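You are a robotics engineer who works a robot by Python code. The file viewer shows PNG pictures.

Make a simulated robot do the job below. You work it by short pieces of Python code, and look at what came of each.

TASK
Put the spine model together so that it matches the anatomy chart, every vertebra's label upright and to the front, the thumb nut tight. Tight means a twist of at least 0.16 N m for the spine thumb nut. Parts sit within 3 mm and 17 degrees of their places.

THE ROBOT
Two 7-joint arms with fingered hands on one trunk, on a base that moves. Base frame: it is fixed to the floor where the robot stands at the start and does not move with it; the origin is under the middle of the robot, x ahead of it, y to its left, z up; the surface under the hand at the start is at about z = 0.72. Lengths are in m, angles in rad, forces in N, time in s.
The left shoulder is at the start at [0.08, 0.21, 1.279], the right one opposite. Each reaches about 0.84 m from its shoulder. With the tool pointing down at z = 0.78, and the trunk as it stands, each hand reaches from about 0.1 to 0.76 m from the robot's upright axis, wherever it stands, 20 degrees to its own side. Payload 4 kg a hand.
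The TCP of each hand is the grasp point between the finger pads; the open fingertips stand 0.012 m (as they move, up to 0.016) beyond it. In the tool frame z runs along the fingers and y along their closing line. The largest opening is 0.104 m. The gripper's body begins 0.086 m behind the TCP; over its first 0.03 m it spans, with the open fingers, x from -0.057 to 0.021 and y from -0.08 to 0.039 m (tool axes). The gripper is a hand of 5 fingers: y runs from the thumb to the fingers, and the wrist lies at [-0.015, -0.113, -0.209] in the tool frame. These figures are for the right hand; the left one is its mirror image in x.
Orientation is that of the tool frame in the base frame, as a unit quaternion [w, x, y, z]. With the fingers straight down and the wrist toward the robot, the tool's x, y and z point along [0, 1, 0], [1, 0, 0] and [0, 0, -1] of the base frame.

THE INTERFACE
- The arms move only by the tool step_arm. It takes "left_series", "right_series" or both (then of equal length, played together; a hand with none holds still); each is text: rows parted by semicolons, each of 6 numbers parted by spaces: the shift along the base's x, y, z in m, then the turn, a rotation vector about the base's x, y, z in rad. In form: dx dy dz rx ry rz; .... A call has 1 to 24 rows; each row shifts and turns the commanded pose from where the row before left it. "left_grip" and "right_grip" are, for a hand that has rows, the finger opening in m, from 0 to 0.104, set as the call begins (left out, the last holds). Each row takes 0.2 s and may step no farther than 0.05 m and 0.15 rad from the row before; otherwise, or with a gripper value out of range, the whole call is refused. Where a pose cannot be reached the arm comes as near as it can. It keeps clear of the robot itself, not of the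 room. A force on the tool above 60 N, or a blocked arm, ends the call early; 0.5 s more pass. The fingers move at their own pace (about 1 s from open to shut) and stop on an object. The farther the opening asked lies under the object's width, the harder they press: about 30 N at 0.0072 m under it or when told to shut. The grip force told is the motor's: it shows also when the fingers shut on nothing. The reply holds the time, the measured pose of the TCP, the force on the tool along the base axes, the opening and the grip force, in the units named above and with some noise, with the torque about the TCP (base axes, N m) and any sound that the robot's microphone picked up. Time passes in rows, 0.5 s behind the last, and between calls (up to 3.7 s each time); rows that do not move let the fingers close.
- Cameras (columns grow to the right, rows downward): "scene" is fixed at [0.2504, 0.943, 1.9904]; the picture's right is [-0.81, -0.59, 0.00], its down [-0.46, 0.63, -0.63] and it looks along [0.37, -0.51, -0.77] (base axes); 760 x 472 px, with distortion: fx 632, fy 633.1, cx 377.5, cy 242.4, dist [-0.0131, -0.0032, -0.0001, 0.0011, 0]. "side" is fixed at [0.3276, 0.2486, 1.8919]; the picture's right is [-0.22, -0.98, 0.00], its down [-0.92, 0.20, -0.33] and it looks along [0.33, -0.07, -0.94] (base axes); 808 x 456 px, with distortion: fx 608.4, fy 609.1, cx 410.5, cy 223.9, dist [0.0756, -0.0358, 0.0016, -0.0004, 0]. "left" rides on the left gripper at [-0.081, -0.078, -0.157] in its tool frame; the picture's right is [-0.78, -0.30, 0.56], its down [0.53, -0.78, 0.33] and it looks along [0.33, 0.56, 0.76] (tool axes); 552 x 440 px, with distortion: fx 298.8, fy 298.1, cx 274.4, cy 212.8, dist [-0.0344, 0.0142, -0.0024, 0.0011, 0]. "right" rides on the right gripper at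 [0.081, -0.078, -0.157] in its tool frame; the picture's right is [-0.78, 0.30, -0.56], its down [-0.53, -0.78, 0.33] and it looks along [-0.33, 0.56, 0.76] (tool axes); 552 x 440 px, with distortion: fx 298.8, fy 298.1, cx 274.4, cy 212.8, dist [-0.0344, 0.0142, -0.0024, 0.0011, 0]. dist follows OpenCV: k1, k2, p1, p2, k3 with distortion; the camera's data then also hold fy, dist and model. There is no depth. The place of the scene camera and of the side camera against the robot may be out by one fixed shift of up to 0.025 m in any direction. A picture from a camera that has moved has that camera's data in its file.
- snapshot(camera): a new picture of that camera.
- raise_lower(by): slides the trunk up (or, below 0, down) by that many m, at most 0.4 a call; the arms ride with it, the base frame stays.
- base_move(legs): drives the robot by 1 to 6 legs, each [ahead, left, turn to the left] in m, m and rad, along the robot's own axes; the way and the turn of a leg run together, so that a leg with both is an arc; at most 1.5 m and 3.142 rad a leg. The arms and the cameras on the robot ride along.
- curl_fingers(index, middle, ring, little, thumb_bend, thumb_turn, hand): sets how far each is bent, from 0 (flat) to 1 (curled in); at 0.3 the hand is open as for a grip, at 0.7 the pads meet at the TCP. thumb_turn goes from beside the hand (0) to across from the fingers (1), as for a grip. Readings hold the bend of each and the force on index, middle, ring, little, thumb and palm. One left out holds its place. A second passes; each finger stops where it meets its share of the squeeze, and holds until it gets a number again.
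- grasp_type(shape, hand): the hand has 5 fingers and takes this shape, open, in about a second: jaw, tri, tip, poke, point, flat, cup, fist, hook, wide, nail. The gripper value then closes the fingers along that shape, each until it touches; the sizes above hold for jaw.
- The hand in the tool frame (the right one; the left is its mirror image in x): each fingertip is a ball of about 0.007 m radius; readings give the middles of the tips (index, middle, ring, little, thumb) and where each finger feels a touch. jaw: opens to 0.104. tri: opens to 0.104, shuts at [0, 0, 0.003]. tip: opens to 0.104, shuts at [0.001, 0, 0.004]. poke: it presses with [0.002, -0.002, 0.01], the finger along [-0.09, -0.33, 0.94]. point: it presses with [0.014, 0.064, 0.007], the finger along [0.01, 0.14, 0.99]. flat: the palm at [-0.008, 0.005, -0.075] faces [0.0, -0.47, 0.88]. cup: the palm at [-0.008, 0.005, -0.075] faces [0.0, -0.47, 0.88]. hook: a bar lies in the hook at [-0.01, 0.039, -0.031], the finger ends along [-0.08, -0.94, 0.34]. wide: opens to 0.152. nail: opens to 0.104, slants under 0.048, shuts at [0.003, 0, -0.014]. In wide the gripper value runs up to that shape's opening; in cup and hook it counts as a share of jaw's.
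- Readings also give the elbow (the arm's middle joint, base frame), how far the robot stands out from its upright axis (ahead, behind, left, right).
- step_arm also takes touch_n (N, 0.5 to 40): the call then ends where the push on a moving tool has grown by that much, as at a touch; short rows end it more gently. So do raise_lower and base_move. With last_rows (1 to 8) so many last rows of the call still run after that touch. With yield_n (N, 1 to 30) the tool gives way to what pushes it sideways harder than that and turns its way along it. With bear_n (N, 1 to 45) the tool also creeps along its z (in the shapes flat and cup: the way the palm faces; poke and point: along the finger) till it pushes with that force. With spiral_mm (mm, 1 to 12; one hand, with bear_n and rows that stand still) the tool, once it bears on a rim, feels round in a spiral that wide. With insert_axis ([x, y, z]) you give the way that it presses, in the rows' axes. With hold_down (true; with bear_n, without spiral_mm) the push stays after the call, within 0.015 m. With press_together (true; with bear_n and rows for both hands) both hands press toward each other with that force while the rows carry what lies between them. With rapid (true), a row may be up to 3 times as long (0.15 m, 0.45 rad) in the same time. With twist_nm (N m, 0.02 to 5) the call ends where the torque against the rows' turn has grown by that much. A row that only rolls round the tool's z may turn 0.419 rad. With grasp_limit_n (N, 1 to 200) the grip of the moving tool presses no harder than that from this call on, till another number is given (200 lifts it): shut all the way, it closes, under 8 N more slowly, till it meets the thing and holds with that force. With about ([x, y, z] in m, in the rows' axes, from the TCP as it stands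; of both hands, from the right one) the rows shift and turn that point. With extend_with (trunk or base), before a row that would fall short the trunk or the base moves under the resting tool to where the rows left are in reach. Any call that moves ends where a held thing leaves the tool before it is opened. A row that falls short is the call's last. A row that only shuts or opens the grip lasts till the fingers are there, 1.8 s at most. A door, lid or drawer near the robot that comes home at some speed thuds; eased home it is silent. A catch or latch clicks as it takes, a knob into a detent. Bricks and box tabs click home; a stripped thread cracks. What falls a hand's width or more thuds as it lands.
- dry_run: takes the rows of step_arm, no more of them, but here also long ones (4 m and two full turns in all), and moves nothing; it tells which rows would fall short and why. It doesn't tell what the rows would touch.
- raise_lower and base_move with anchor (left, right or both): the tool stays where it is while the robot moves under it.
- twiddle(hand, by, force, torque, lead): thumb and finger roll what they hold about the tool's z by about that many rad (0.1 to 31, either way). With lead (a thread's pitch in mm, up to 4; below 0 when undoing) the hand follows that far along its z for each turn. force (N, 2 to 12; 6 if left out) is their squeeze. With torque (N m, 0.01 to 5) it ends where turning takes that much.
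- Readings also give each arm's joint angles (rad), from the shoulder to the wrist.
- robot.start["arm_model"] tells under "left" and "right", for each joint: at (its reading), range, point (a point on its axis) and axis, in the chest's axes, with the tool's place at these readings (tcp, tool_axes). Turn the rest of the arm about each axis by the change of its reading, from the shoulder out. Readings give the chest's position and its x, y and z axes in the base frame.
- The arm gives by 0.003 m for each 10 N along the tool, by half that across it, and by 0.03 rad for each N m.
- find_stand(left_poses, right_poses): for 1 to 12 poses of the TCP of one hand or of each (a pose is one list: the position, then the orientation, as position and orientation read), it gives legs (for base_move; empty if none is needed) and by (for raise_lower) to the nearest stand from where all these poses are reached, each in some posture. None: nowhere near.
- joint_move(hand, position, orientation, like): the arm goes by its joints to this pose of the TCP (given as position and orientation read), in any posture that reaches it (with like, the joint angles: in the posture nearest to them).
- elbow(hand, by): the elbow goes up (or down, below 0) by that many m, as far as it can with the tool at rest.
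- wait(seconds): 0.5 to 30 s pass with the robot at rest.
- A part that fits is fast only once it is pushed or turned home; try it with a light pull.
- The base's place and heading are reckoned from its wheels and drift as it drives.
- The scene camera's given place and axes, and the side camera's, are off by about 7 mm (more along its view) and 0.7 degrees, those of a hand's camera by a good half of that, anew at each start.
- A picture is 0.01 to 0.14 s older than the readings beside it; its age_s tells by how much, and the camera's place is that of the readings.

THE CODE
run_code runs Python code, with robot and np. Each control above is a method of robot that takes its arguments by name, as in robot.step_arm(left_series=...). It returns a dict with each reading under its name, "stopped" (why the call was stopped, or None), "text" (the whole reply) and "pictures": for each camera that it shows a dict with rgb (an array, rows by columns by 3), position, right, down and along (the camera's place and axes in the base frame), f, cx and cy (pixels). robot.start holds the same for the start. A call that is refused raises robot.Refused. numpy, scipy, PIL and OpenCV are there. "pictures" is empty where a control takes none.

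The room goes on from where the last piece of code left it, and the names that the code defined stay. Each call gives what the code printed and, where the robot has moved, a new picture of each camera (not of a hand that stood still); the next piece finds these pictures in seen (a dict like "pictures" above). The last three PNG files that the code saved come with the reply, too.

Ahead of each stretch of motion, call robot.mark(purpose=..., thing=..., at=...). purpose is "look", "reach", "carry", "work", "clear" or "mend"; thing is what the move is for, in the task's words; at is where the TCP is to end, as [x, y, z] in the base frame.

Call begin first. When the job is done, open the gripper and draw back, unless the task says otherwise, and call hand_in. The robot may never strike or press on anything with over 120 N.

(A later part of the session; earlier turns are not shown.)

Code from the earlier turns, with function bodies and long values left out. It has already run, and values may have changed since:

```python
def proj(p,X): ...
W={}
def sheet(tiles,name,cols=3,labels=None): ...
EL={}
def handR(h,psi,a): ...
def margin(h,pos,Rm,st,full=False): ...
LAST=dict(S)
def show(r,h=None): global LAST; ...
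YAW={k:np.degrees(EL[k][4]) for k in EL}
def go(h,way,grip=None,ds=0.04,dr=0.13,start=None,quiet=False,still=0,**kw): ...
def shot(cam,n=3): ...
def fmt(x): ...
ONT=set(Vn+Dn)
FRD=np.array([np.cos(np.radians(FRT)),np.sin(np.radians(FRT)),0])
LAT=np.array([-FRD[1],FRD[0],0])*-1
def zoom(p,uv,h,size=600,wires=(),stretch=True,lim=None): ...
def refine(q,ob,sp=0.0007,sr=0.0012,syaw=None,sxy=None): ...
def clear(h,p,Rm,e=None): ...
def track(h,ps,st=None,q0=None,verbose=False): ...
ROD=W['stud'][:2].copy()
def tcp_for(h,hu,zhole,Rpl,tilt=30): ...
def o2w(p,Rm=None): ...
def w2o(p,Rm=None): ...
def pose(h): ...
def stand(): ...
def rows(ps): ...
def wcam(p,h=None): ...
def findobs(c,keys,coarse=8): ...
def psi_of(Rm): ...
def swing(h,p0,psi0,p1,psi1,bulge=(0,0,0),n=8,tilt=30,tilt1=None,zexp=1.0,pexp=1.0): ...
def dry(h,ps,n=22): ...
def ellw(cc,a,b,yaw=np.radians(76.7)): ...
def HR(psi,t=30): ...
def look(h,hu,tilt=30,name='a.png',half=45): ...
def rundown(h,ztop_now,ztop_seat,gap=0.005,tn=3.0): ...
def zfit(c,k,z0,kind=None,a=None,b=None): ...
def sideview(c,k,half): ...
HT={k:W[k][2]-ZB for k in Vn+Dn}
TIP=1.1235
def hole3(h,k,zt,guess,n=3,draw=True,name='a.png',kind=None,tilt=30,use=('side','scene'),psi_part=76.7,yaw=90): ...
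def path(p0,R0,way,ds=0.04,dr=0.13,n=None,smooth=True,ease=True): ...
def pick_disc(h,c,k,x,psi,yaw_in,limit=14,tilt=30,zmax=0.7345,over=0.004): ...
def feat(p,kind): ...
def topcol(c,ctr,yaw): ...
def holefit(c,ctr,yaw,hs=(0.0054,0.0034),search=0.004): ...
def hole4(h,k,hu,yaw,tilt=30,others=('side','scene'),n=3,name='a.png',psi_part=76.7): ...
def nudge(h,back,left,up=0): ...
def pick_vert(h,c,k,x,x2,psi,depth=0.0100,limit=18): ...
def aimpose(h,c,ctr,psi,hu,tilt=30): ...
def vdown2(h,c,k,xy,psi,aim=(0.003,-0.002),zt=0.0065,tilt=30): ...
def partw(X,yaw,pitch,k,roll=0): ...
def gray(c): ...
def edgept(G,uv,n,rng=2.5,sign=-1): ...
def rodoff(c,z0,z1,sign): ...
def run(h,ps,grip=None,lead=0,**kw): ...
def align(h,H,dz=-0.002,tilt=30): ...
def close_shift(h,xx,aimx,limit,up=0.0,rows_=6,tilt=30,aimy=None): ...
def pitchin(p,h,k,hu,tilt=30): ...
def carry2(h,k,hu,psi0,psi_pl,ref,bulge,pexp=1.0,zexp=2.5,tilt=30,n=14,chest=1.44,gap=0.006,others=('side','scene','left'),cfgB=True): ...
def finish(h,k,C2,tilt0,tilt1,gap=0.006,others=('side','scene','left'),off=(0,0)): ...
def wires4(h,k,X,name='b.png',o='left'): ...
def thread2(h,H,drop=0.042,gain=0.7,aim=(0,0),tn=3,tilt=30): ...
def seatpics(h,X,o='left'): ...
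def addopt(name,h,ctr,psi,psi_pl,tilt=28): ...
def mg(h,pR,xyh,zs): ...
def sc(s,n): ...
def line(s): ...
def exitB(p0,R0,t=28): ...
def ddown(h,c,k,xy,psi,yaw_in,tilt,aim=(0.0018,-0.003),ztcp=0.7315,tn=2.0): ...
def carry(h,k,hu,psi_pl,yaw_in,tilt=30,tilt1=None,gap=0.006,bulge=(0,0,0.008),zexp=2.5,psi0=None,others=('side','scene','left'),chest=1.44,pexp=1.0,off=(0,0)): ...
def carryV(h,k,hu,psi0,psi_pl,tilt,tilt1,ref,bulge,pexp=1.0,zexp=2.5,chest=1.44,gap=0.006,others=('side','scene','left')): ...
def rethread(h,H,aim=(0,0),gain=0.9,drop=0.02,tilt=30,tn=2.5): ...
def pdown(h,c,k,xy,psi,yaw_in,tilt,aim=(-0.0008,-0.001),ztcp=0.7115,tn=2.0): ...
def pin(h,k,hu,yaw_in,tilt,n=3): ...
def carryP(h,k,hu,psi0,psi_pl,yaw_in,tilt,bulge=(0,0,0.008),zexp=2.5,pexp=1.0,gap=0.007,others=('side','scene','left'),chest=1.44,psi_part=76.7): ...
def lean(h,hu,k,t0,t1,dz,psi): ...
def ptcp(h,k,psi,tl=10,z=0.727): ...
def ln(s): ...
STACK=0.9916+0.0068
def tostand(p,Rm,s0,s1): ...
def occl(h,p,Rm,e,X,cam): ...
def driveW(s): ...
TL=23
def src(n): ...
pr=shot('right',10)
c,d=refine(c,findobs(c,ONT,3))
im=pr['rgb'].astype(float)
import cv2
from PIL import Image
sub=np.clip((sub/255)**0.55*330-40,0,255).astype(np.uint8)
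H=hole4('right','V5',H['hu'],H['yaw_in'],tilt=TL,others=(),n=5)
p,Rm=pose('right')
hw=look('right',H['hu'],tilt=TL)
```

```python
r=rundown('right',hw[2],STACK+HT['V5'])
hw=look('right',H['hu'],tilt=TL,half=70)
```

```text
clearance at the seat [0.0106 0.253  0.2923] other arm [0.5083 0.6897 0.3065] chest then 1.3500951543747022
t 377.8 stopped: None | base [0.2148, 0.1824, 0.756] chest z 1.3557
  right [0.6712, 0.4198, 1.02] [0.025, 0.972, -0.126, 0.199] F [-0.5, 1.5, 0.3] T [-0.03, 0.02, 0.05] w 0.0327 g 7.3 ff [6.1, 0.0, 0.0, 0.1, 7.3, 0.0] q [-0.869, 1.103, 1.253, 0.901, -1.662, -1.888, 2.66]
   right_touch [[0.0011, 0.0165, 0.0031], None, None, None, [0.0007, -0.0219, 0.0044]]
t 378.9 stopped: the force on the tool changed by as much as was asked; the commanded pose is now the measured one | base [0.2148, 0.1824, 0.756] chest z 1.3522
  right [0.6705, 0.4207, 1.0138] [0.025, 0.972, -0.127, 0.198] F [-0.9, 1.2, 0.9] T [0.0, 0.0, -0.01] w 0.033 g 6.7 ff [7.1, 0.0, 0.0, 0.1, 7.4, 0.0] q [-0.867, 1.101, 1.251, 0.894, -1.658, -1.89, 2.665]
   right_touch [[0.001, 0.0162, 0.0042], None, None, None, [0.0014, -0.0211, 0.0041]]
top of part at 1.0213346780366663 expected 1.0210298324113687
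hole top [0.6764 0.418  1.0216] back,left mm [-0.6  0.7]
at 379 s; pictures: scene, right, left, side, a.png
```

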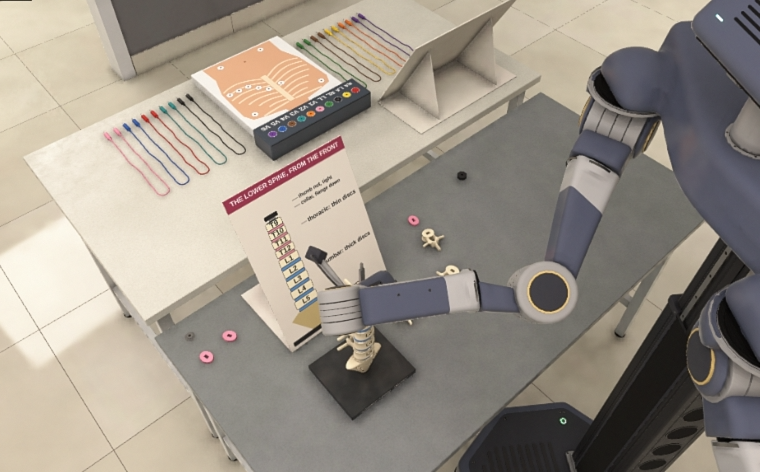

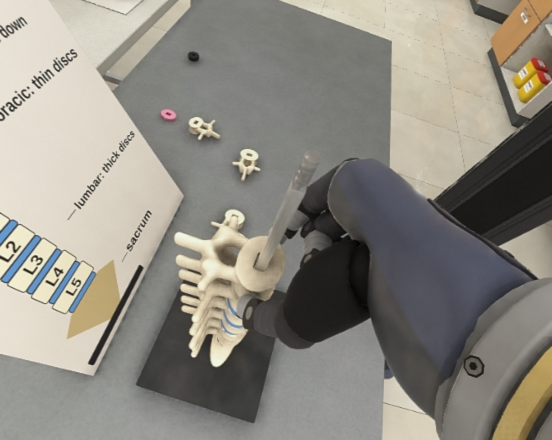

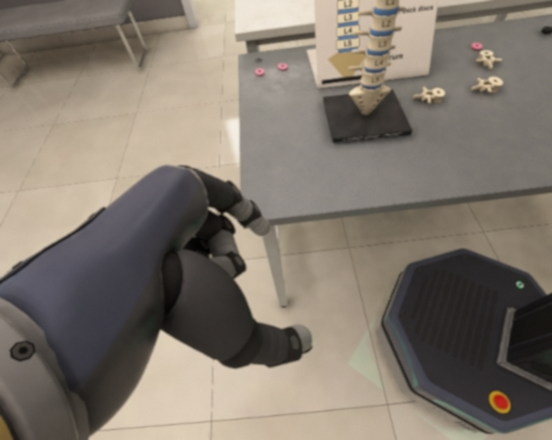

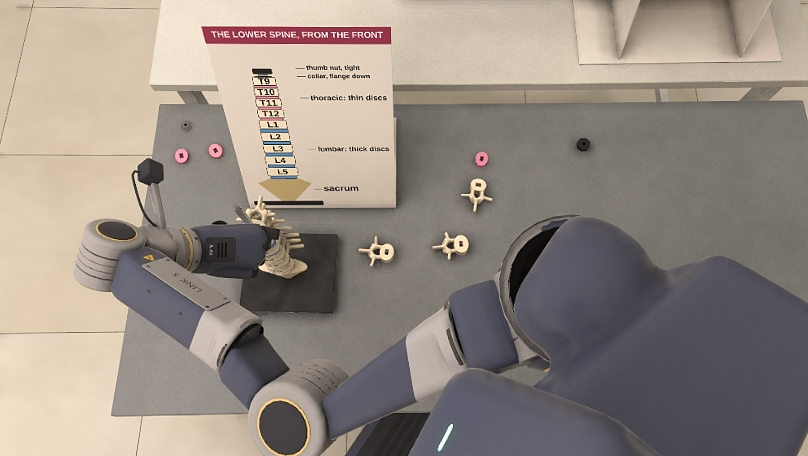

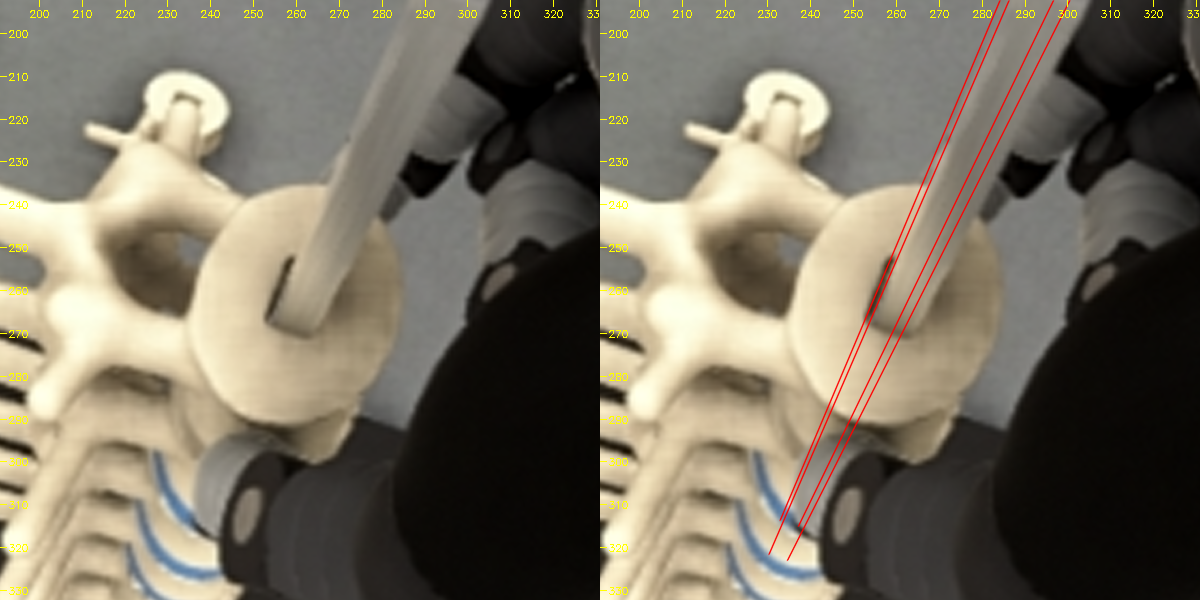

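```python
STACK=1.0212
if 'V5' in ONT: ONT.remove('V5')
print(ONT)
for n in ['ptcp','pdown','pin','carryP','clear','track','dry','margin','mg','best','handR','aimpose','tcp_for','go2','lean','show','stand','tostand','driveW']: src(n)
```

```text
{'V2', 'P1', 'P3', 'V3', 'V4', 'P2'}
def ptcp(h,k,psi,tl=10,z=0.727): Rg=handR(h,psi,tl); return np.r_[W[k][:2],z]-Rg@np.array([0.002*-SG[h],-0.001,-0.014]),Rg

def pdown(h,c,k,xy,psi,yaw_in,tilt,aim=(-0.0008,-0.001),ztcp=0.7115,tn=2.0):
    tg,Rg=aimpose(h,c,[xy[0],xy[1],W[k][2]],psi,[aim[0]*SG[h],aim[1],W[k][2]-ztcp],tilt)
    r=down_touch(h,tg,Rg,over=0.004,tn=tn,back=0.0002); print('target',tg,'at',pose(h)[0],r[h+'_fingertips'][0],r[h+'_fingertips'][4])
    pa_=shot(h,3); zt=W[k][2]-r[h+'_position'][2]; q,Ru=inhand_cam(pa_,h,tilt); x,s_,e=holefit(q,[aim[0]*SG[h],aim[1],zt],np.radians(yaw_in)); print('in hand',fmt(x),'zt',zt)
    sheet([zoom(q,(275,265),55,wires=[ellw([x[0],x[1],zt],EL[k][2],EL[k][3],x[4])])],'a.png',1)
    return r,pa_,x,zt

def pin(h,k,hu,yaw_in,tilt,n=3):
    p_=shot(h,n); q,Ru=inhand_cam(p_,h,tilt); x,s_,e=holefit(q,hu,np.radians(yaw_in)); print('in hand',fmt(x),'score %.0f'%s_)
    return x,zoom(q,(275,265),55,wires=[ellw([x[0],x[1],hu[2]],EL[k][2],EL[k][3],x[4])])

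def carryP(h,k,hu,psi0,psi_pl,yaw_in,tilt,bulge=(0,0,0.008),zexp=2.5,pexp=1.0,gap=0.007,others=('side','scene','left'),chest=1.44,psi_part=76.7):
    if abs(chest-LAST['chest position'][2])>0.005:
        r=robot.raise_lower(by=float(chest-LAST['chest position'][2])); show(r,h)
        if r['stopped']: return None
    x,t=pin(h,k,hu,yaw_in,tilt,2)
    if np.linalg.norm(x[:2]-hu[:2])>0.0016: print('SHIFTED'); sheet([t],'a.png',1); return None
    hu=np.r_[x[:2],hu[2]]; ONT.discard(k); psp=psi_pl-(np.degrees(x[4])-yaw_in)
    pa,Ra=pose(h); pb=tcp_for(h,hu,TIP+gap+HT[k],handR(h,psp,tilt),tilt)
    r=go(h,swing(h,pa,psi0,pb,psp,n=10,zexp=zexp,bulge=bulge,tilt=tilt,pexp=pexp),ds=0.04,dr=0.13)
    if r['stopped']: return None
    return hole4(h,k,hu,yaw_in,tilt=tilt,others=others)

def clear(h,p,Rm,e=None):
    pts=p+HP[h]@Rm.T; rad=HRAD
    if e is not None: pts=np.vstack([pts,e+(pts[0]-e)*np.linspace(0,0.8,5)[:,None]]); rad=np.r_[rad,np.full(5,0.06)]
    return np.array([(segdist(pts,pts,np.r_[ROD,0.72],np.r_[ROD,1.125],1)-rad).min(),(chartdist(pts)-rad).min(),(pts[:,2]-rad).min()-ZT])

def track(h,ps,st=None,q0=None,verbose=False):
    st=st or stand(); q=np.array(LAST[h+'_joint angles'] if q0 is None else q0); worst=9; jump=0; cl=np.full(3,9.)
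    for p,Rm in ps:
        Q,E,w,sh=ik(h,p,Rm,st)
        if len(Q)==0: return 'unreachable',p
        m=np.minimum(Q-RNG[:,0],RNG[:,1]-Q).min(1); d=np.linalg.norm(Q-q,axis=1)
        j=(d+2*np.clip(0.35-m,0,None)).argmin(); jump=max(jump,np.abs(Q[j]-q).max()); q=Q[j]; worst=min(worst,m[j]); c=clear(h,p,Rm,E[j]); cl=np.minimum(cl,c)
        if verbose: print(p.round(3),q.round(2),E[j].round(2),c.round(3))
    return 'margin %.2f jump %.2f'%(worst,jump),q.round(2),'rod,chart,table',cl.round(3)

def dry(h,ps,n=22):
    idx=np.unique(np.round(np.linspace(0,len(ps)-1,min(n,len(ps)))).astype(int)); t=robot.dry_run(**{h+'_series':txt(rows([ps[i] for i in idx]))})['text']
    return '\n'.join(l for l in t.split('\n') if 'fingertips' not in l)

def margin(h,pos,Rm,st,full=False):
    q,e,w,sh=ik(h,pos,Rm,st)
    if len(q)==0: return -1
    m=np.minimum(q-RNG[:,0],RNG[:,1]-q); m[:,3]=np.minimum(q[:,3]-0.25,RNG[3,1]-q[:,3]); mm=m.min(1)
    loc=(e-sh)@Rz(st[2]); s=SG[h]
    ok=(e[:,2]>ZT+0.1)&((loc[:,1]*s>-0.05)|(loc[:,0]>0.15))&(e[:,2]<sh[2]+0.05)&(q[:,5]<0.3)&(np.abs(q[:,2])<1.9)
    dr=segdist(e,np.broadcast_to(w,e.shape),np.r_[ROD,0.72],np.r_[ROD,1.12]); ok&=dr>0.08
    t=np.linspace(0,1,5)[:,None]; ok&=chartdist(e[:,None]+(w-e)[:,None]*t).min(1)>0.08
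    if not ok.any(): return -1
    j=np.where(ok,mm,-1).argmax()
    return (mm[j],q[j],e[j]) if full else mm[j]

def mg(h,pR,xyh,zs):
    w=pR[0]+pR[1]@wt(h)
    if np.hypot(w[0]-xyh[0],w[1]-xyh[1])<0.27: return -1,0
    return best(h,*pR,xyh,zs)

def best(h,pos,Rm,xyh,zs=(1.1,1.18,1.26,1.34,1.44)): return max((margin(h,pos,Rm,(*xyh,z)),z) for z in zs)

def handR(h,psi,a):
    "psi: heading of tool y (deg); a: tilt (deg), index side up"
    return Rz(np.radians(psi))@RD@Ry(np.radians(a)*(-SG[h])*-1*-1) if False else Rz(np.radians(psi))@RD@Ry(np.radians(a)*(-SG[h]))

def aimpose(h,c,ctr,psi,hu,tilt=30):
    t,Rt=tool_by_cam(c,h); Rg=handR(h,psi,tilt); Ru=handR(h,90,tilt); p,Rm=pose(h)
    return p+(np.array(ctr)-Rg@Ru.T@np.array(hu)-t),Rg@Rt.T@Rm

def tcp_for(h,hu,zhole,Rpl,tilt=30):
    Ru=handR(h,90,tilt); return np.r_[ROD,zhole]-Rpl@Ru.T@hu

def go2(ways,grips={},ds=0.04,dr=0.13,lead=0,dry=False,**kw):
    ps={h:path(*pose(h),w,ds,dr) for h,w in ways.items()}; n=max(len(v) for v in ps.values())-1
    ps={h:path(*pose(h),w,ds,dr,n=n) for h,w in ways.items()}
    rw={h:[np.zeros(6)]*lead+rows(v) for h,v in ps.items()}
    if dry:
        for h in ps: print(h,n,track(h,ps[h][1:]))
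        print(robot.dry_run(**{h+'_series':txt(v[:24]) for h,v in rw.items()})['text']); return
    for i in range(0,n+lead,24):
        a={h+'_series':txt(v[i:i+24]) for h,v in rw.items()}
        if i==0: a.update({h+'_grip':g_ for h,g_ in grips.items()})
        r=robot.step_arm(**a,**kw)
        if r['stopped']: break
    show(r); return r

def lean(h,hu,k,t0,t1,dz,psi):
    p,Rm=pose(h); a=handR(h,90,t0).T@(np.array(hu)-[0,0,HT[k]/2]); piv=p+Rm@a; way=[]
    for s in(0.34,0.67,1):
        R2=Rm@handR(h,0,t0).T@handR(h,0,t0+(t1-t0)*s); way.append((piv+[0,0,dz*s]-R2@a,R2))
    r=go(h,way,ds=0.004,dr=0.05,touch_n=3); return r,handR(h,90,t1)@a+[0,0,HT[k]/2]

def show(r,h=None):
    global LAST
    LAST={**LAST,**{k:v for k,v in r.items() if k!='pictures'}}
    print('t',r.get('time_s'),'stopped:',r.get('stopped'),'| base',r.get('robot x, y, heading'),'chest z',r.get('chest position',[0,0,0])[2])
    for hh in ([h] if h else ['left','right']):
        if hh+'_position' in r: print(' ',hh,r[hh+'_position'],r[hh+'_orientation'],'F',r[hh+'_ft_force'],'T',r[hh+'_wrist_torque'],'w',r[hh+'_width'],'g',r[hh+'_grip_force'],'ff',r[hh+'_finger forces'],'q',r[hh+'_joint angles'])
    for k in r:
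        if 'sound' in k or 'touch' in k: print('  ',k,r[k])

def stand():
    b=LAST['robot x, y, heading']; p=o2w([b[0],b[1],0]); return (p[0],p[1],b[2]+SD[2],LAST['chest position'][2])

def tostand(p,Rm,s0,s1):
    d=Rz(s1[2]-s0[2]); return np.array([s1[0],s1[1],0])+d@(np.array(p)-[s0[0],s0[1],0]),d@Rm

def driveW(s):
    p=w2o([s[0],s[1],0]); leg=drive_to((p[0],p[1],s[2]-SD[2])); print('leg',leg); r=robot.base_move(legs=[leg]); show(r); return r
at 379 s; pictures: none, as the robot has not moved
```

```python
h='right'; st=stand(); print(st)
p0,R0=pose(h); print(p0,psi_of(R0))
pg,Rg=ptcp(h,'P3',63,10); print(pg)
for z in (1.15,1.2,1.25,1.3,1.35): print(z,margin(h,pg,Rg,(*st[:3],z),True), margin(h,pg-[0,0,0.03],Rg,(*st[:3],z)))
ZC=1.2; dz=st[3]-ZC
hov=np.r_[pg[:2],0.752+dz]
ex=[(p0+[0,0,0.014]+FRD*0.003,R0),(p0+[0,0,0.03]+FRD*0.022,R0),(p0+[0,0,0.034]+FRD*0.04-LAT*0.02,R0),(p0+[0,0,0.034]+FRD*0.045-LAT*0.07,HR(-100,23))]
print('LAT',LAT,'FRD',FRD)
sw=swing(h,ex[-1][0],-100,hov,63,n=10,tilt=23,tilt1=10,zexp=0.6,bulge=(-0.03,0,0.02))
ps=path(p0,R0,ex+sw)
print(len(ps)); print(track(h,ps[1:],verbose=True))
```

```text
(np.float64(0.21367899205723845), np.float64(0.18466624965577863), np.float64(0.7424709832918366), 1.3522)
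[0.6726 0.4168 1.0138] -105.64344866970967
[ 0.8465 -0.019   0.7129]
1.15 (np.float64(0.42794914556376584), array([ 0.8004,  1.1981,  1.8502,  0.803 , -0.9835, -1.5792, -2.0907]), array([0.6959, 0.0863, 1.0459])) 0.4461014701572179
1.2 (np.float64(0.36052898196962446), array([ 1.498 ,  0.8209, -0.8593,  0.6105,  1.2954, -1.37  , -1.4975]), array([ 0.5568, -0.0721,  0.986 ])) 0.199300039207221
1.25 (np.float64(0.05214602162747861), array([-1.7597, -1.0472,  0.9663,  0.3021,  2.7548, -1.0991, -1.7908]), array([ 0.6171, -0.0883,  1.1098])) -1
1.3 -1 -1
1.35 -1 -1
LAT [ 0.23    0.9732 -0.    ] FRD [-0.9732  0.23    0.    ]
29
[0.668 0.418 1.024] [-0.87  1.14  1.27  0.87 -1.69 -1.9   2.68] [0.38 0.35 1.22] [0.016 0.262 0.303]
[0.653 0.416 1.038] [-0.94  1.18  1.34  0.95 -1.77 -1.9   2.66] [0.36 0.35 1.23] [0.024 0.281 0.317]
[0.63  0.395 1.046] [-1.08  1.23  1.5   1.13 -1.91 -1.82  2.6 ] [0.32 0.35 1.25] [0.028 0.302 0.325]
[0.621 0.366 1.048] [-1.2   1.3   1.66  1.32 -2.03 -1.66  2.5 ] [0.29 0.35 1.27] [0.037 0.305 0.326]
[0.633 0.344 1.047] [-1.26  1.29  1.69  1.47 -2.04 -1.52  2.33] [0.28 0.34 1.27] [0.039 0.285 0.326]
[0.653 0.328 1.045] [-1.27  1.29  1.72  1.57 -2.03 -1.38  2.16] [0.27 0.34 1.27] [0.04  0.259 0.324]
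[0.673 0.313 1.044] [-1.27  1.28  1.75  1.66 -1.99 -1.24  1.99] [0.27 0.34 1.27] [0.049 0.233 0.323]
[0.691 0.299 1.042] [-1.26  1.27  1.78  1.74 -1.93 -1.1   1.8 ] [0.28 0.34 1.27] [0.063 0.209 0.321]
[0.709 0.286 1.039] [-1.23  1.27  1.81  1.81 -1.83 -0.97  1.58] [0.28 0.34 1.27] [0.076 0.186 0.319]
[0.725 0.273 1.037] [-1.19  1.26  1.84  1.87 -1.69 -0.85  1.33] [0.3  0.35 1.27] [0.086 0.164 0.316]
[0.74  0.261 1.034] [-1.13  1.26  1.87  1.92 -1.49 -0.76  1.02] [0.31 0.35 1.26] [0.094 0.143 0.313]
[0.753 0.249 1.03 ] [-1.07  1.19  1.86  1.96 -1.24 -0.76  0.7 ] [0.33 0.35 1.25] [0.103 0.124 0.309]
[0.765 0.237 1.026] [-1.02  1.08  1.82  1.98 -0.98 -0.85  0.44] [0.34 0.34 1.21] [0.114 0.107 0.306]
[0.776 0.224 1.022] [-0.95  0.96  1.79  1.99 -0.76 -0.96  0.22] [0.36 0.33 1.18] [0.127 0.091 0.301]
[0.786 0.212 1.017] [-0.87  0.84  1.74  1.99 -0.57 -1.08  0.05] [0.38 0.31 1.15] [0.141 0.076 0.297]
[0.794 0.198 1.012] [-0.76  0.77  1.72  1.97 -0.41 -1.16 -0.14] [0.41 0.3  1.14] [0.157 0.063 0.291]
[0.801 0.184 1.006] [-0.64  0.71  1.67  1.93 -0.27 -1.26 -0.31] [0.43 0.28 1.13] [0.175 0.051 0.286]
[0.808 0.169 1.   ] [-0.5   0.66  1.6   1.89 -0.15 -1.35 -0.46] [0.45 0.26 1.11] [0.194 0.04  0.28 ]
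[0.814 0.153 0.994] [-0.34  0.6   1.51  1.82 -0.04 -1.44 -0.59] [0.48 0.24 1.1 ] [0.2   0.031 0.273]
[0.819 0.136 0.986] [-0.18  0.61  1.44  1.75  0.01 -1.52 -0.76] [0.5  0.23 1.1 ] [0.197 0.026 0.266]
[0.823 0.117 0.978] [-0.01  0.62  1.37  1.66  0.04 -1.6  -0.92] [0.52 0.22 1.11] [0.193 0.026 0.258]
[0.827 0.097 0.97 ] [ 0.15  0.64  1.29  1.56  0.06 -1.66 -1.07] [0.55 0.2  1.11] [0.195 0.033 0.25 ]
[0.831 0.076 0.96 ] [ 0.3   0.66  1.21  1.44  0.06 -1.72 -1.22] [0.57 0.18 1.11] [0.205 0.046 0.24 ]
[0.835 0.053 0.95 ] [ 0.46  0.69  1.13  1.31  0.05 -1.76 -1.37] [0.59 0.15 1.12] [0.22  0.062 0.23 ]
[0.839 0.029 0.936] [ 0.61  0.73  1.05  1.15  0.03 -1.77 -1.52] [0.6  0.13 1.12] [0.241 0.082 0.216]
[0.843 0.003 0.919] [ 0.76  0.78  0.96  0.96 -0.   -1.76 -1.66] [0.62 0.1  1.13] [0.268 0.104 0.199]
[ 0.845 -0.012  0.909] [ 0.86  0.81  0.91  0.83 -0.03 -1.74 -1.74] [0.62 0.07 1.14] [0.287 0.119 0.189]
[ 0.846 -0.019  0.904] [ 0.9   0.83  0.89  0.77 -0.04 -1.73 -1.78] [0.63 0.07 1.14] [0.296 0.125 0.184]
('margin 0.11 jump 0.32', array([ 0.9 ,  0.83,  0.89,  0.77, -0.04, -1.73, -1.78]), 'rod,chart,table', array([0.016, 0.026, 0.184]))
at 379 s; pictures: none, as the robot has not moved
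```

```python
ZC=1.17; dz=st[3]-ZC
hov=np.r_[pg[:2],0.752+dz]
for b in [(-0.07,-0.02,0.02),(-0.06,-0.05,0.02),(-0.08,-0.05,0.02)]:
  for pe in (0.9,1.0,1.2):
    sw=swing(h,ex[-1][0],-100,hov,63,n=10,tilt=23,tilt1=10,zexp=0.6,bulge=b,pexp=pe)
    ps=path(p0,R0,ex+sw); print(b,pe,len(ps),track(h,ps[4:]))
sw=swing(h,ex[-1][0],-100,hov,63,n=10,tilt=23,tilt1=10,zexp=0.6,bulge=(-0.06,-0.05,0.02))
ps=path(p0,R0,ex+sw); print(dry(h,ps))
print(clear(h,hov-[0,0,dz],Rg),clear('left',pose('left')[0]-[0,0,dz],pose('left')[1]))
```

```text
(-0.07, -0.02, 0.02) 0.9 29 ('margin 0.15 jump 0.43', array([ 0.95,  0.79,  0.65,  0.86,  0.17, -1.81, -1.66]), 'rod,chart,table', array([0.038, 0.065, 0.214]))
(-0.07, -0.02, 0.02) 1.0 29 ('margin 0.15 jump 0.44', array([ 0.92,  0.81,  0.74,  0.86,  0.1 , -1.81, -1.69]), 'rod,chart,table', array([0.038, 0.063, 0.214]))
(-0.07, -0.02, 0.02) 1.2 29 ('margin 0.17 jump 0.45', array([ 0.92,  0.81,  0.74,  0.86,  0.1 , -1.81, -1.69]), 'rod,chart,table', array([0.039, 0.063, 0.214]))
(-0.06, -0.05, 0.02) 0.9 29 ('margin 0.15 jump 0.43', array([ 0.95,  0.79,  0.65,  0.86,  0.17, -1.81, -1.66]), 'rod,chart,table', array([0.038, 0.071, 0.214]))
(-0.06, -0.05, 0.02) 1.0 29 ('margin 0.15 jump 0.44', array([ 0.92,  0.81,  0.74,  0.86,  0.1 , -1.81, -1.69]), 'rod,chart,table', array([0.038, 0.071, 0.214]))
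(-0.06, -0.05, 0.02) 1.2 29 ('margin 0.17 jump 0.46', array([ 0.92,  0.81,  0.74,  0.86,  0.1 , -1.81, -1.69]), 'rod,chart,table', array([0.04 , 0.075, 0.214]))
(-0.08, -0.05, 0.02) 0.9 29 ('margin 0.14 jump 0.43', array([ 0.98,  0.77,  0.56,  0.86,  0.24, -1.81, -1.63]), 'rod,chart,table', array([0.039, 0.082, 0.214]))
(-0.08, -0.05, 0.02) 1.0 29 ('margin 0.15 jump 0.44', array([ 0.95,  0.79,  0.65,  0.86,  0.17, -1.81, -1.66]), 'rod,chart,table', array([0.039, 0.082, 0.214]))
(-0.08, -0.05, 0.02) 1.2 29 ('margin 0.17 jump 0.46', array([ 0.95,  0.79,  0.65,  0.86,  0.17, -1.81, -1.66]), 'rod,chart,table', array([0.041, 0.084, 0.214]))
every row is in reach
[0.425  0.1491 0.0321] [0.5081 0.6282 0.1241]
at 379 s; pictures: scene, side
```

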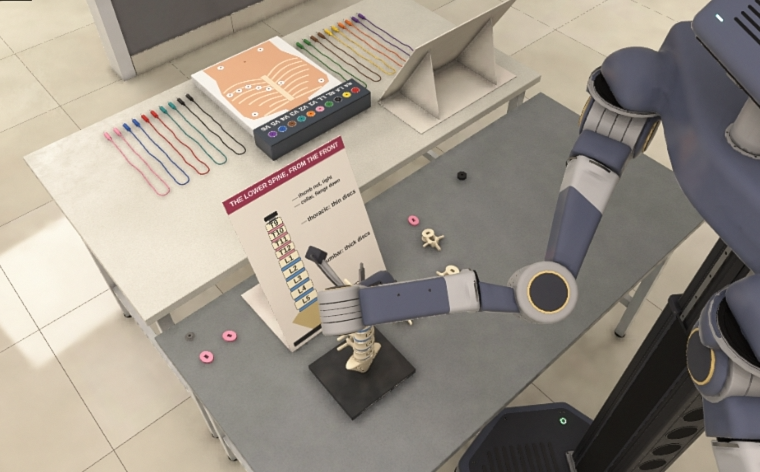

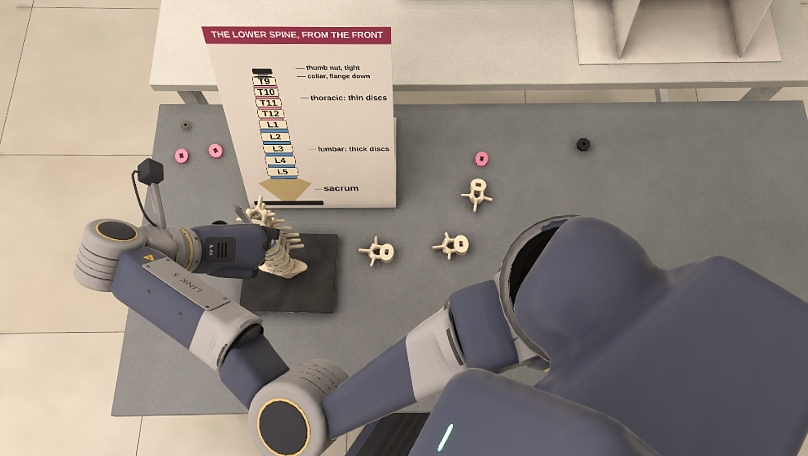

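```python
robot.mark(purpose='clear',thing='vertebra T12',at=[float(v) for v in w2o(ex[-1][0])])
pe=path(p0,R0,ex,ds=0.02,ease=False)
r=run(h,pe,grip=0.056,lead=2,touch_n=8) if False else run(h,pe,grip=0.056,lead=2)
if not r['stopped']:
    robot.mark(purpose='reach',thing='pink disc',at=[float(v) for v in w2o(pg)])
    p1,R1=pose(h)
    sw=swing(h,p1,-100,hov,63,n=10,tilt=23,tilt1=10,zexp=0.6,bulge=(-0.06,-0.05,0.02),pexp=1.1)
    ps=path(p1,R1,sw,ds=0.04,dr=0.14); print(len(ps),track(h,ps[1:]))
    if len(ps)>25: ps=path(p1,R1,sw,n=24)
    print(np.abs(np.array([np.linalg.norm(x[3:]) for x in rows(ps)])).max())
    r=run(h,ps)
```

```text
t 382.0 stopped: None | base [0.2148, 0.1824, 0.756] chest z 1.3517
  right [0.6138, 0.3608, 1.0478] [0.016, 0.977, -0.079, 0.198] F [-0.6, 0.3, 0.6] T [-0.03, 0.05, -0.02] w 0.0565 g 0.0 ff [0.1, 0.0, 0.0, 0.0, 0.0, 0.0] q [-1.251, 1.134, 1.477, 1.401, -1.845, -1.787, 2.409]
24 ('margin 0.17 jump 0.27', array([ 0.95,  0.79,  0.65,  0.86,  0.17, -1.81, -1.66]), 'rod,chart,table', array([0.045, 0.072, 0.214]))
0.13791378370612678
t 387.8 stopped: None | base [0.2148, 0.1824, 0.756] chest z 1.3517
  right [0.8496, -0.0135, 0.9346] [-0.088, 0.226, 0.97, 0.018] F [0.2, -0.2, 0.4] T [-0.02, 0.01, 0.02] w 0.0565 g 0.1 ff [0.0, 0.0, 0.0, 0.1, 0.0, 0.0] q [0.927, 0.813, 0.738, 0.859, 0.089, -1.826, -1.696]
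at 388 s; pictures: scene, right, side
```

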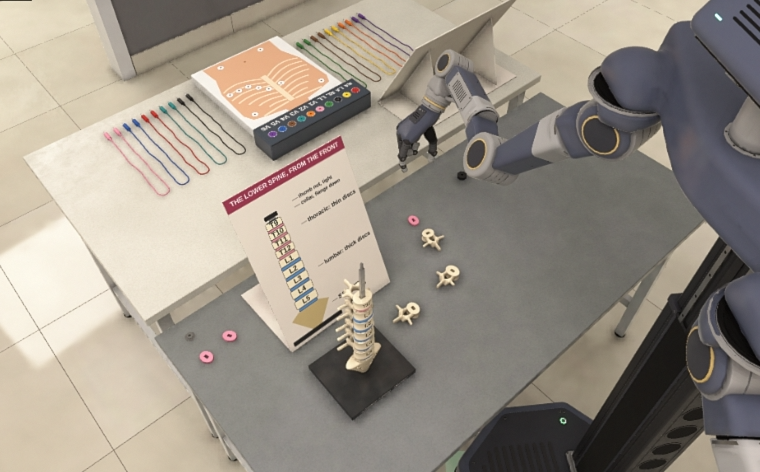

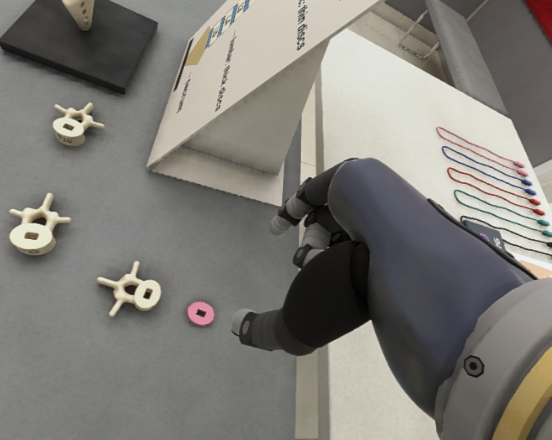

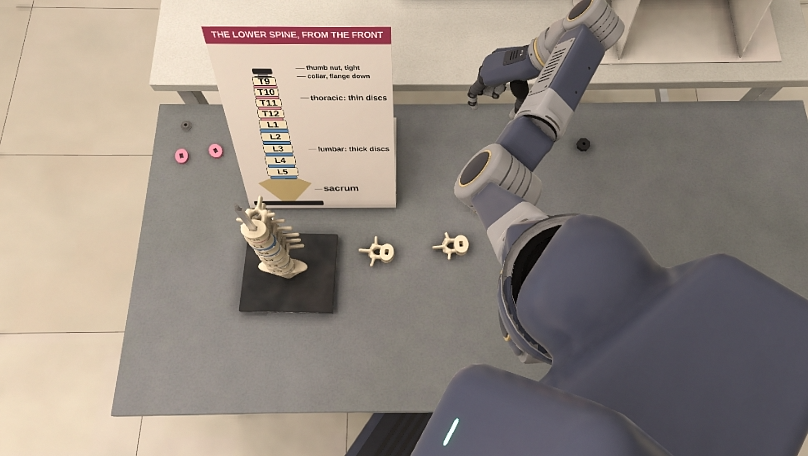

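```python
r=robot.grasp_type(shape='nail',hand='right'); show(r,h)
r=robot.raise_lower(by=float(1.18-LAST['chest position'][2])); show(r,h)
p,Rm=pose(h)
r=go(h,[(np.r_[pg[:2],0.752],Rg)],grip=0.038,ds=0.004)
k='P3'
p_=shot(h,4); c=wcam(p_); ob=findobs(c,ONT,6); c,d=refine(c,ob); print(d,list(ob))
x,s_,e=holefit(c,W[k],np.radians(YAW[k]) if abs(YAW[k])>3.2 else YAW[k]); print(fmt(x),s_,e,W[k],YAW[k],EL[k])
sheet([zoom(c,proj(c,[x[0],x[1],W[k][2]])[0],45,wires=[ellw([x[0],x[1],W[k][2]],EL[k][2],EL[k][3],x[4])])],'a.png',1)
```

```text
t 388.7 stopped: None | base [0.2148, 0.1824, 0.756] chest z 1.3517
  right [0.8495, -0.0134, 0.9342] [-0.088, 0.226, 0.97, 0.018] F [0.4, 0.8, 0.1] T [-0.01, 0.02, 0.0] w 0.098 g 0.1 ff [0.0, 0.1, 0.0, 0.1, 0.1, 0.0] q [0.927, 0.812, 0.738, 0.859, 0.089, -1.824, -1.696]
t 391.4 stopped: None | base [0.2148, 0.1824, 0.756] chest z 1.1798
  right [0.8495, -0.0134, 0.7653] [-0.087, 0.226, 0.97, 0.018] F [-0.3, 1.0, -1.0] T [0.01, -0.04, 0.01] w 0.0956 g 0.0 ff [0.1, 0.0, 0.1, 0.0, 0.0, 0.0] q [0.918, 0.817, 0.761, 0.86, 0.07, -1.826, -1.705]
t 392.7 stopped: None | base [0.2148, 0.1824, 0.756] chest z 1.1799
  right [0.8496, -0.0122, 0.7493] [-0.083, 0.226, 0.97, 0.021] F [-0.2, 0.1, -0.2] T [0.04, 0.01, 0.03] w 0.0398 g 0.0 ff [0.1, 0.0, 0.0, 0.0, 0.0, 0.0] q [0.932, 0.81, 0.761, 0.813, 0.075, -1.782, -1.724]
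[ 0.0004 -0.     -0.0008 -0.0001 -0.     -0.    ] ['P3', 'V4']
(0.8467 -0.0202) 11.4 x 7.4 yaw -25.4 98.33853 0.07637395679521991 [ 0.8464 -0.0201  0.7246] -26.919054367438367 [ 0.8471 -0.0153  0.017   0.0132 -0.4698]
at 393 s; pictures: scene, right, left, side, a.png
```

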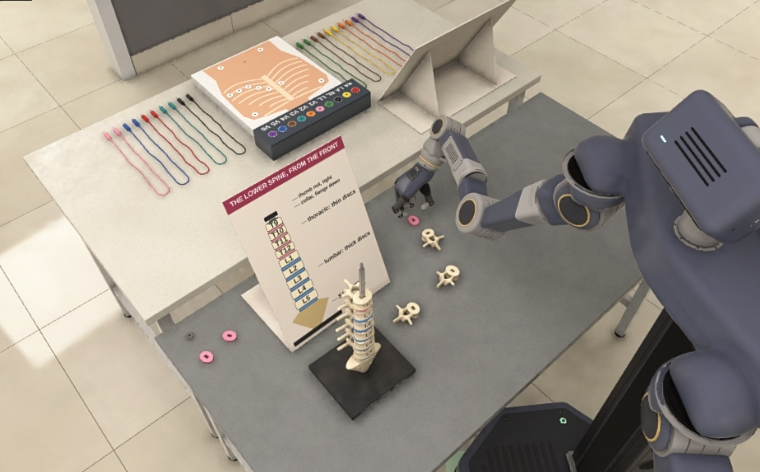

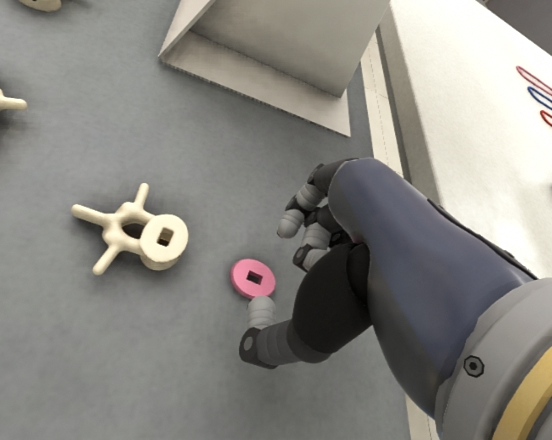

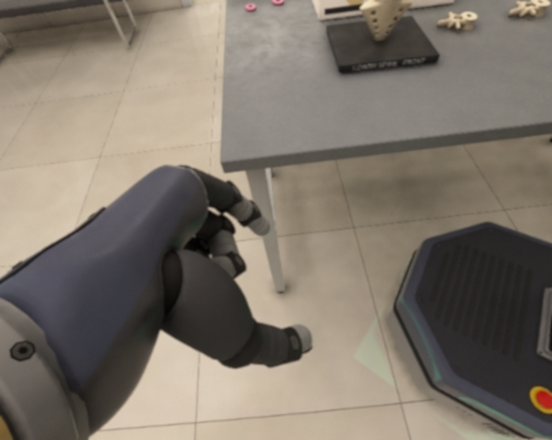

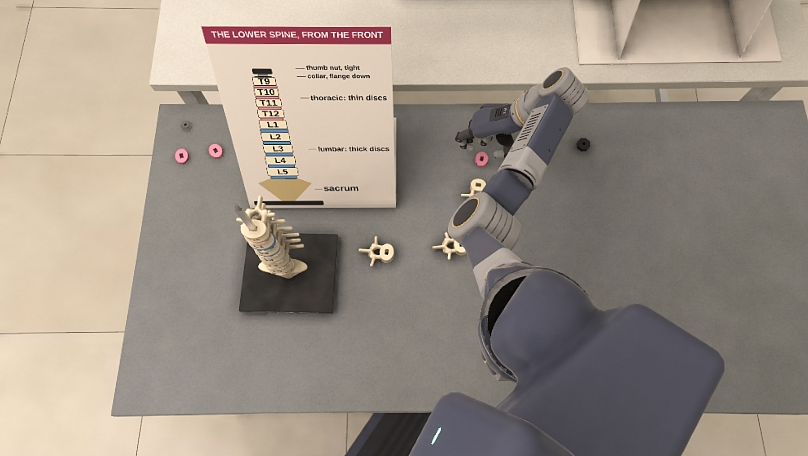

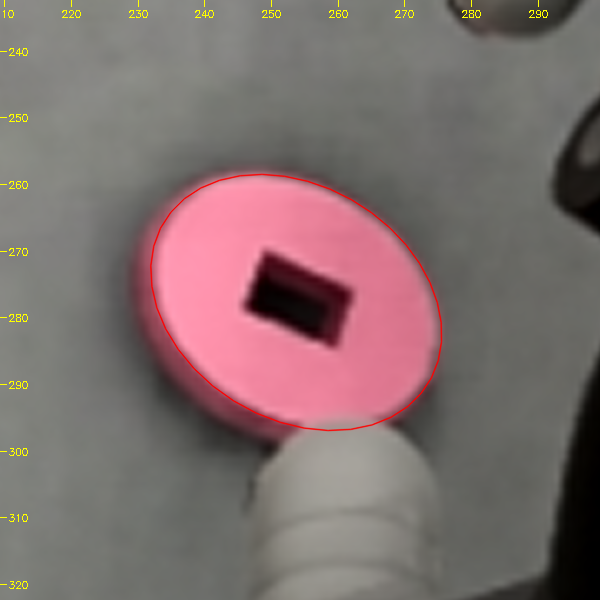

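```python
psi=64.0
r,pa_,xx,zt=pdown(h,c,k,x[:2],psi,0,10)
```

```text
t 395.5 stopped: stopped in row 12 (right hand): the force on the tool changed by as much as was asked; the commanded pose now lies on the row's line, as far along as the tool got | base [0.2148, 0.1824, 0.756] chest z 1.1798
  right [0.8489, -0.0124, 0.7135] [-0.085, 0.217, 0.972, 0.02] F [-0.1, 0.5, -0.4] T [-0.01, -0.01, 0.01] w 0.0383 g 0.0 ff [0.1, 0.0, 0.0, 0.0, 0.0, 0.0] q [0.974, 0.805, 0.744, 0.681, 0.072, -1.677, -1.777]
target [ 0.846  -0.019   0.7124] at [ 0.8451 -0.0187  0.7135] [0.0016, 0.0259, -0.0141] [0.0012, -0.0271, -0.0149]
in hand (0.0026 -0.0009) 11.3 x 7.3 yaw 0.6 zt 0.011121552383584365
at 396 s; pictures: scene, right, side, a.png
```

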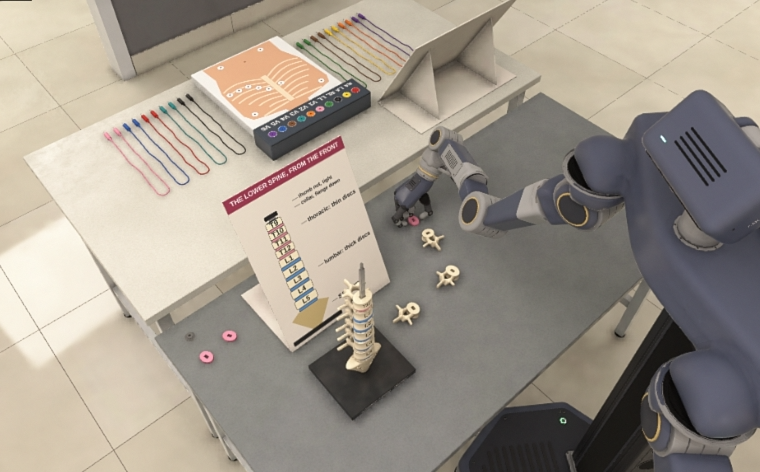

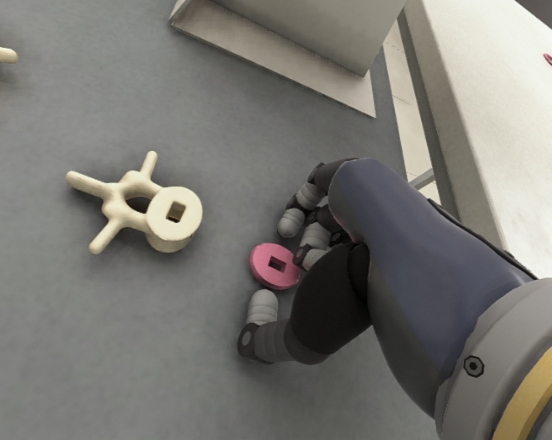

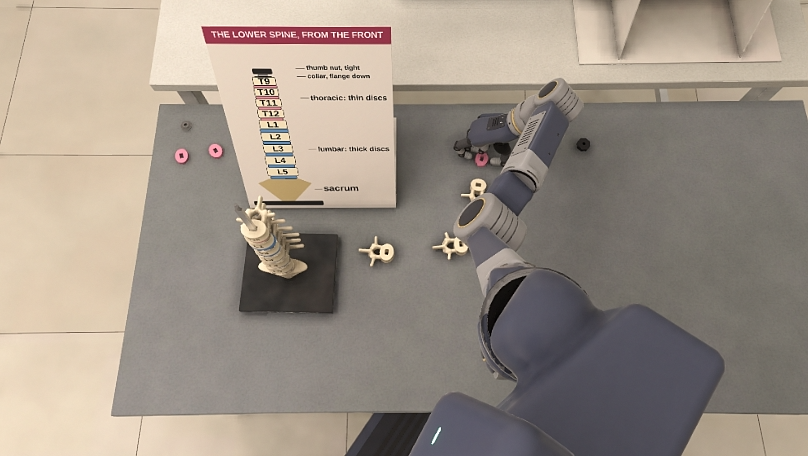

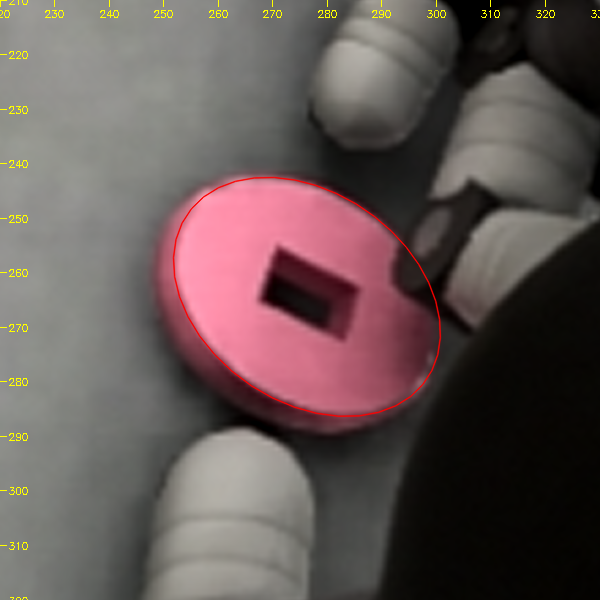

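```python
r=robot.step_arm(right_series='0 0 0 0 0 0',right_grip=0.0,grasp_limit_n=5,bear_n=3); show(r,h)
p_c=pose(h)[0]; zt=W[k][2]-p_c[2]
robot.mark(purpose='carry',thing='pink disc',at=[float(v) for v in w2o([ROD[0],ROD[1],1.02])])
r=robot.step_arm(right_series='0 0 0.008 0 0 0;0 0 0.008 0 0 0'); show(r,h)
hu=np.array([xx[0],xx[1],zt]); x1,t1=pin(h,k,hu,0,10); print(zt)
sheet([t1],'a.png',1)
```

```text
t 397.4 stopped: None | base [0.2148, 0.1824, 0.756] chest z 1.1799
  right [0.8494, -0.0115, 0.7144] [-0.084, 0.217, 0.972, 0.02] F [-0.2, 0.3, 3.2] T [-0.01, -0.01, -0.03] w 0.0215 g 4.5 ff [7.1, 0.1, 0.0, 0.0, 7.4, 0.0] q [0.976, 0.806, 0.744, 0.674, 0.072, -1.672, -1.777]
   right_touch [[0.0011, 0.013, -0.0115], None, None, None, [0.0009, -0.0142, -0.0112]]
t 398.2 stopped: None | base [0.2148, 0.1824, 0.756] chest z 1.1798
  right [0.848, -0.0109, 0.7266] [-0.084, 0.217, 0.972, 0.02] F [0.4, 0.5, -1.2] T [-0.01, -0.06, -0.01] w 0.0207 g 4.8 ff [5.7, 0.0, 0.0, 0.0, 5.6, 0.0] q [0.955, 0.801, 0.745, 0.738, 0.079, -1.721, -1.758]
   right_touch [[0.0019, 0.0125, -0.0124], None, None, None, [0.0001, -0.0139, -0.0108]]
in hand (0.0025 -0.0002) 11.1 x 7.3 yaw 0.7 score 81
0.010221552383584354
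at 398 s; pictures: scene, right, side, a.png
```

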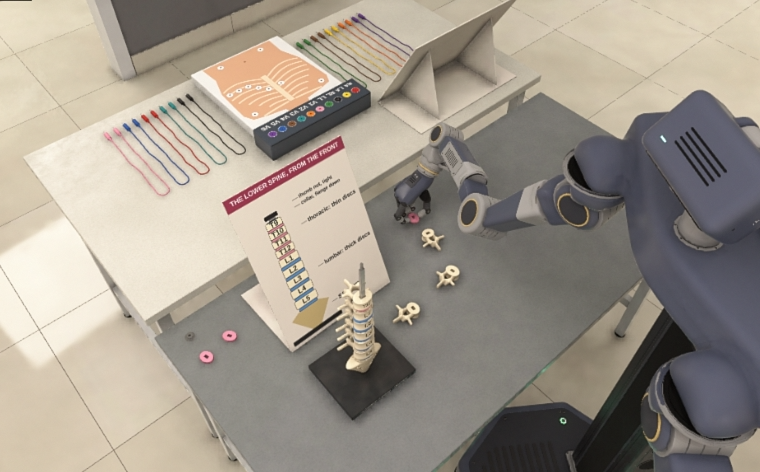

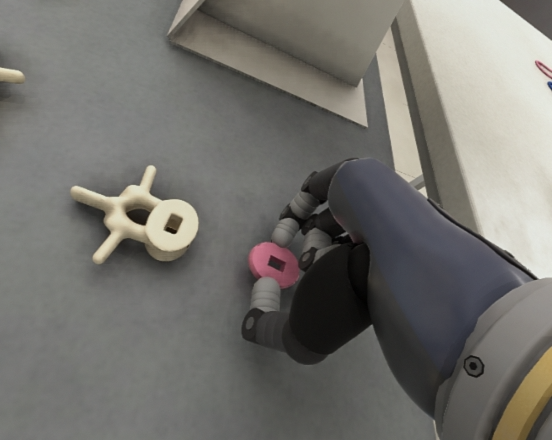

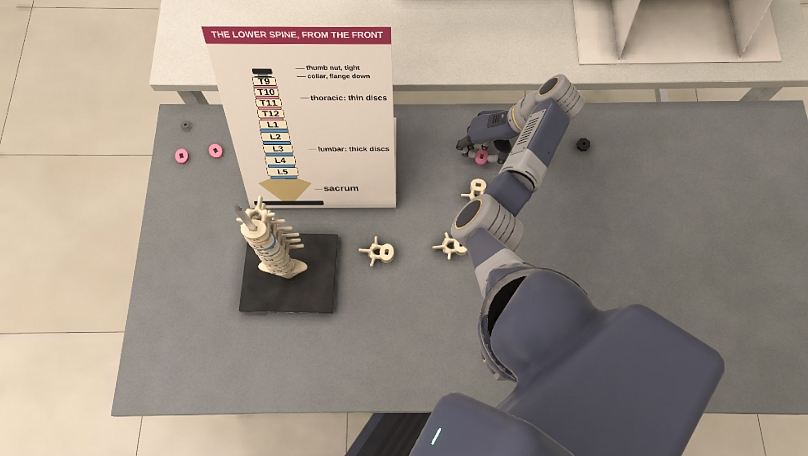

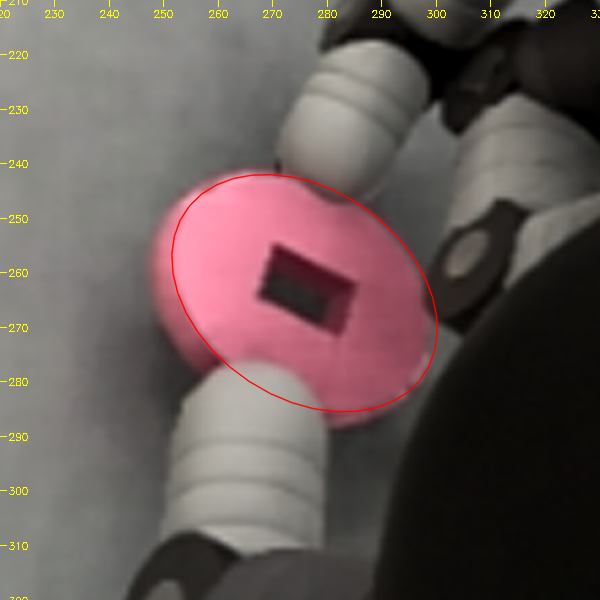

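```python
hu=np.r_[x1[:2],0.0095]
st=stand(); st2=(*st[:3],1.44); pa,Ra=pose(h); pa2=pa+[0,0,1.44-st[3]]
pb=tcp_for(h,hu,TIP+0.007+HT[k],handR(h,-13.3,10),10)
for b in [(0,0,0.008),(-0.04,-0.02,0.008),(-0.07,-0.02,0.008)]:
    ps=path(pa2,Ra,swing(h,pa2,64,pb,-13.3,n=10,zexp=2.5,bulge=b,tilt=10)); print(b,len(ps),track(h,ps[1:-3],st=st2), track(h,ps[1:],st=st2)[:2])
print([clear(h,pa+[0,0,z],Ra,o2w(LAST['right_elbow'])+[0,0,z]).round(3) for z in (0,0.1,0.2,0.26)])
```

```text
(0, 0, 0.008) 16 ('margin 0.20 jump 0.27', array([-0.55,  0.29,  0.48,  1.92, -0.47, -1.57,  0.71]), 'rod,chart,table', array([0.047, 0.068, 0.273])) ('margin 0.20 jump 0.27', array([-0.67,  0.42,  0.33,  1.72, -0.72, -1.71,  1.12]))
(-0.04, -0.02, 0.008) 16 ('margin 0.18 jump 0.42', array([-0.88,  0.27,  0.8 ,  1.99, -0.53, -1.57,  0.69]), 'rod,chart,table', array([0.059, 0.093, 0.273])) ('margin 0.18 jump 0.42', array([-0.97,  0.5 ,  0.75,  1.72, -0.86, -1.6 ,  1.  ]))
(-0.07, -0.02, 0.008) 16 ('margin 0.15 jump 0.52', array([-1.13,  0.3 ,  1.05,  2.03, -0.58, -1.55,  0.65]), 'rod,chart,table', array([0.067, 0.103, 0.273])) ('margin 0.15 jump 0.52', array([-1.11,  0.58,  0.95,  1.72, -0.95, -1.51,  0.94]))
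[array([0.307, 0.152, 0.007]), array([0.307, 0.132, 0.107]), array([0.309, 0.122, 0.207]), array([0.32 , 0.122, 0.267])]
at 398 s; pictures: none, as the robot has not moved
```

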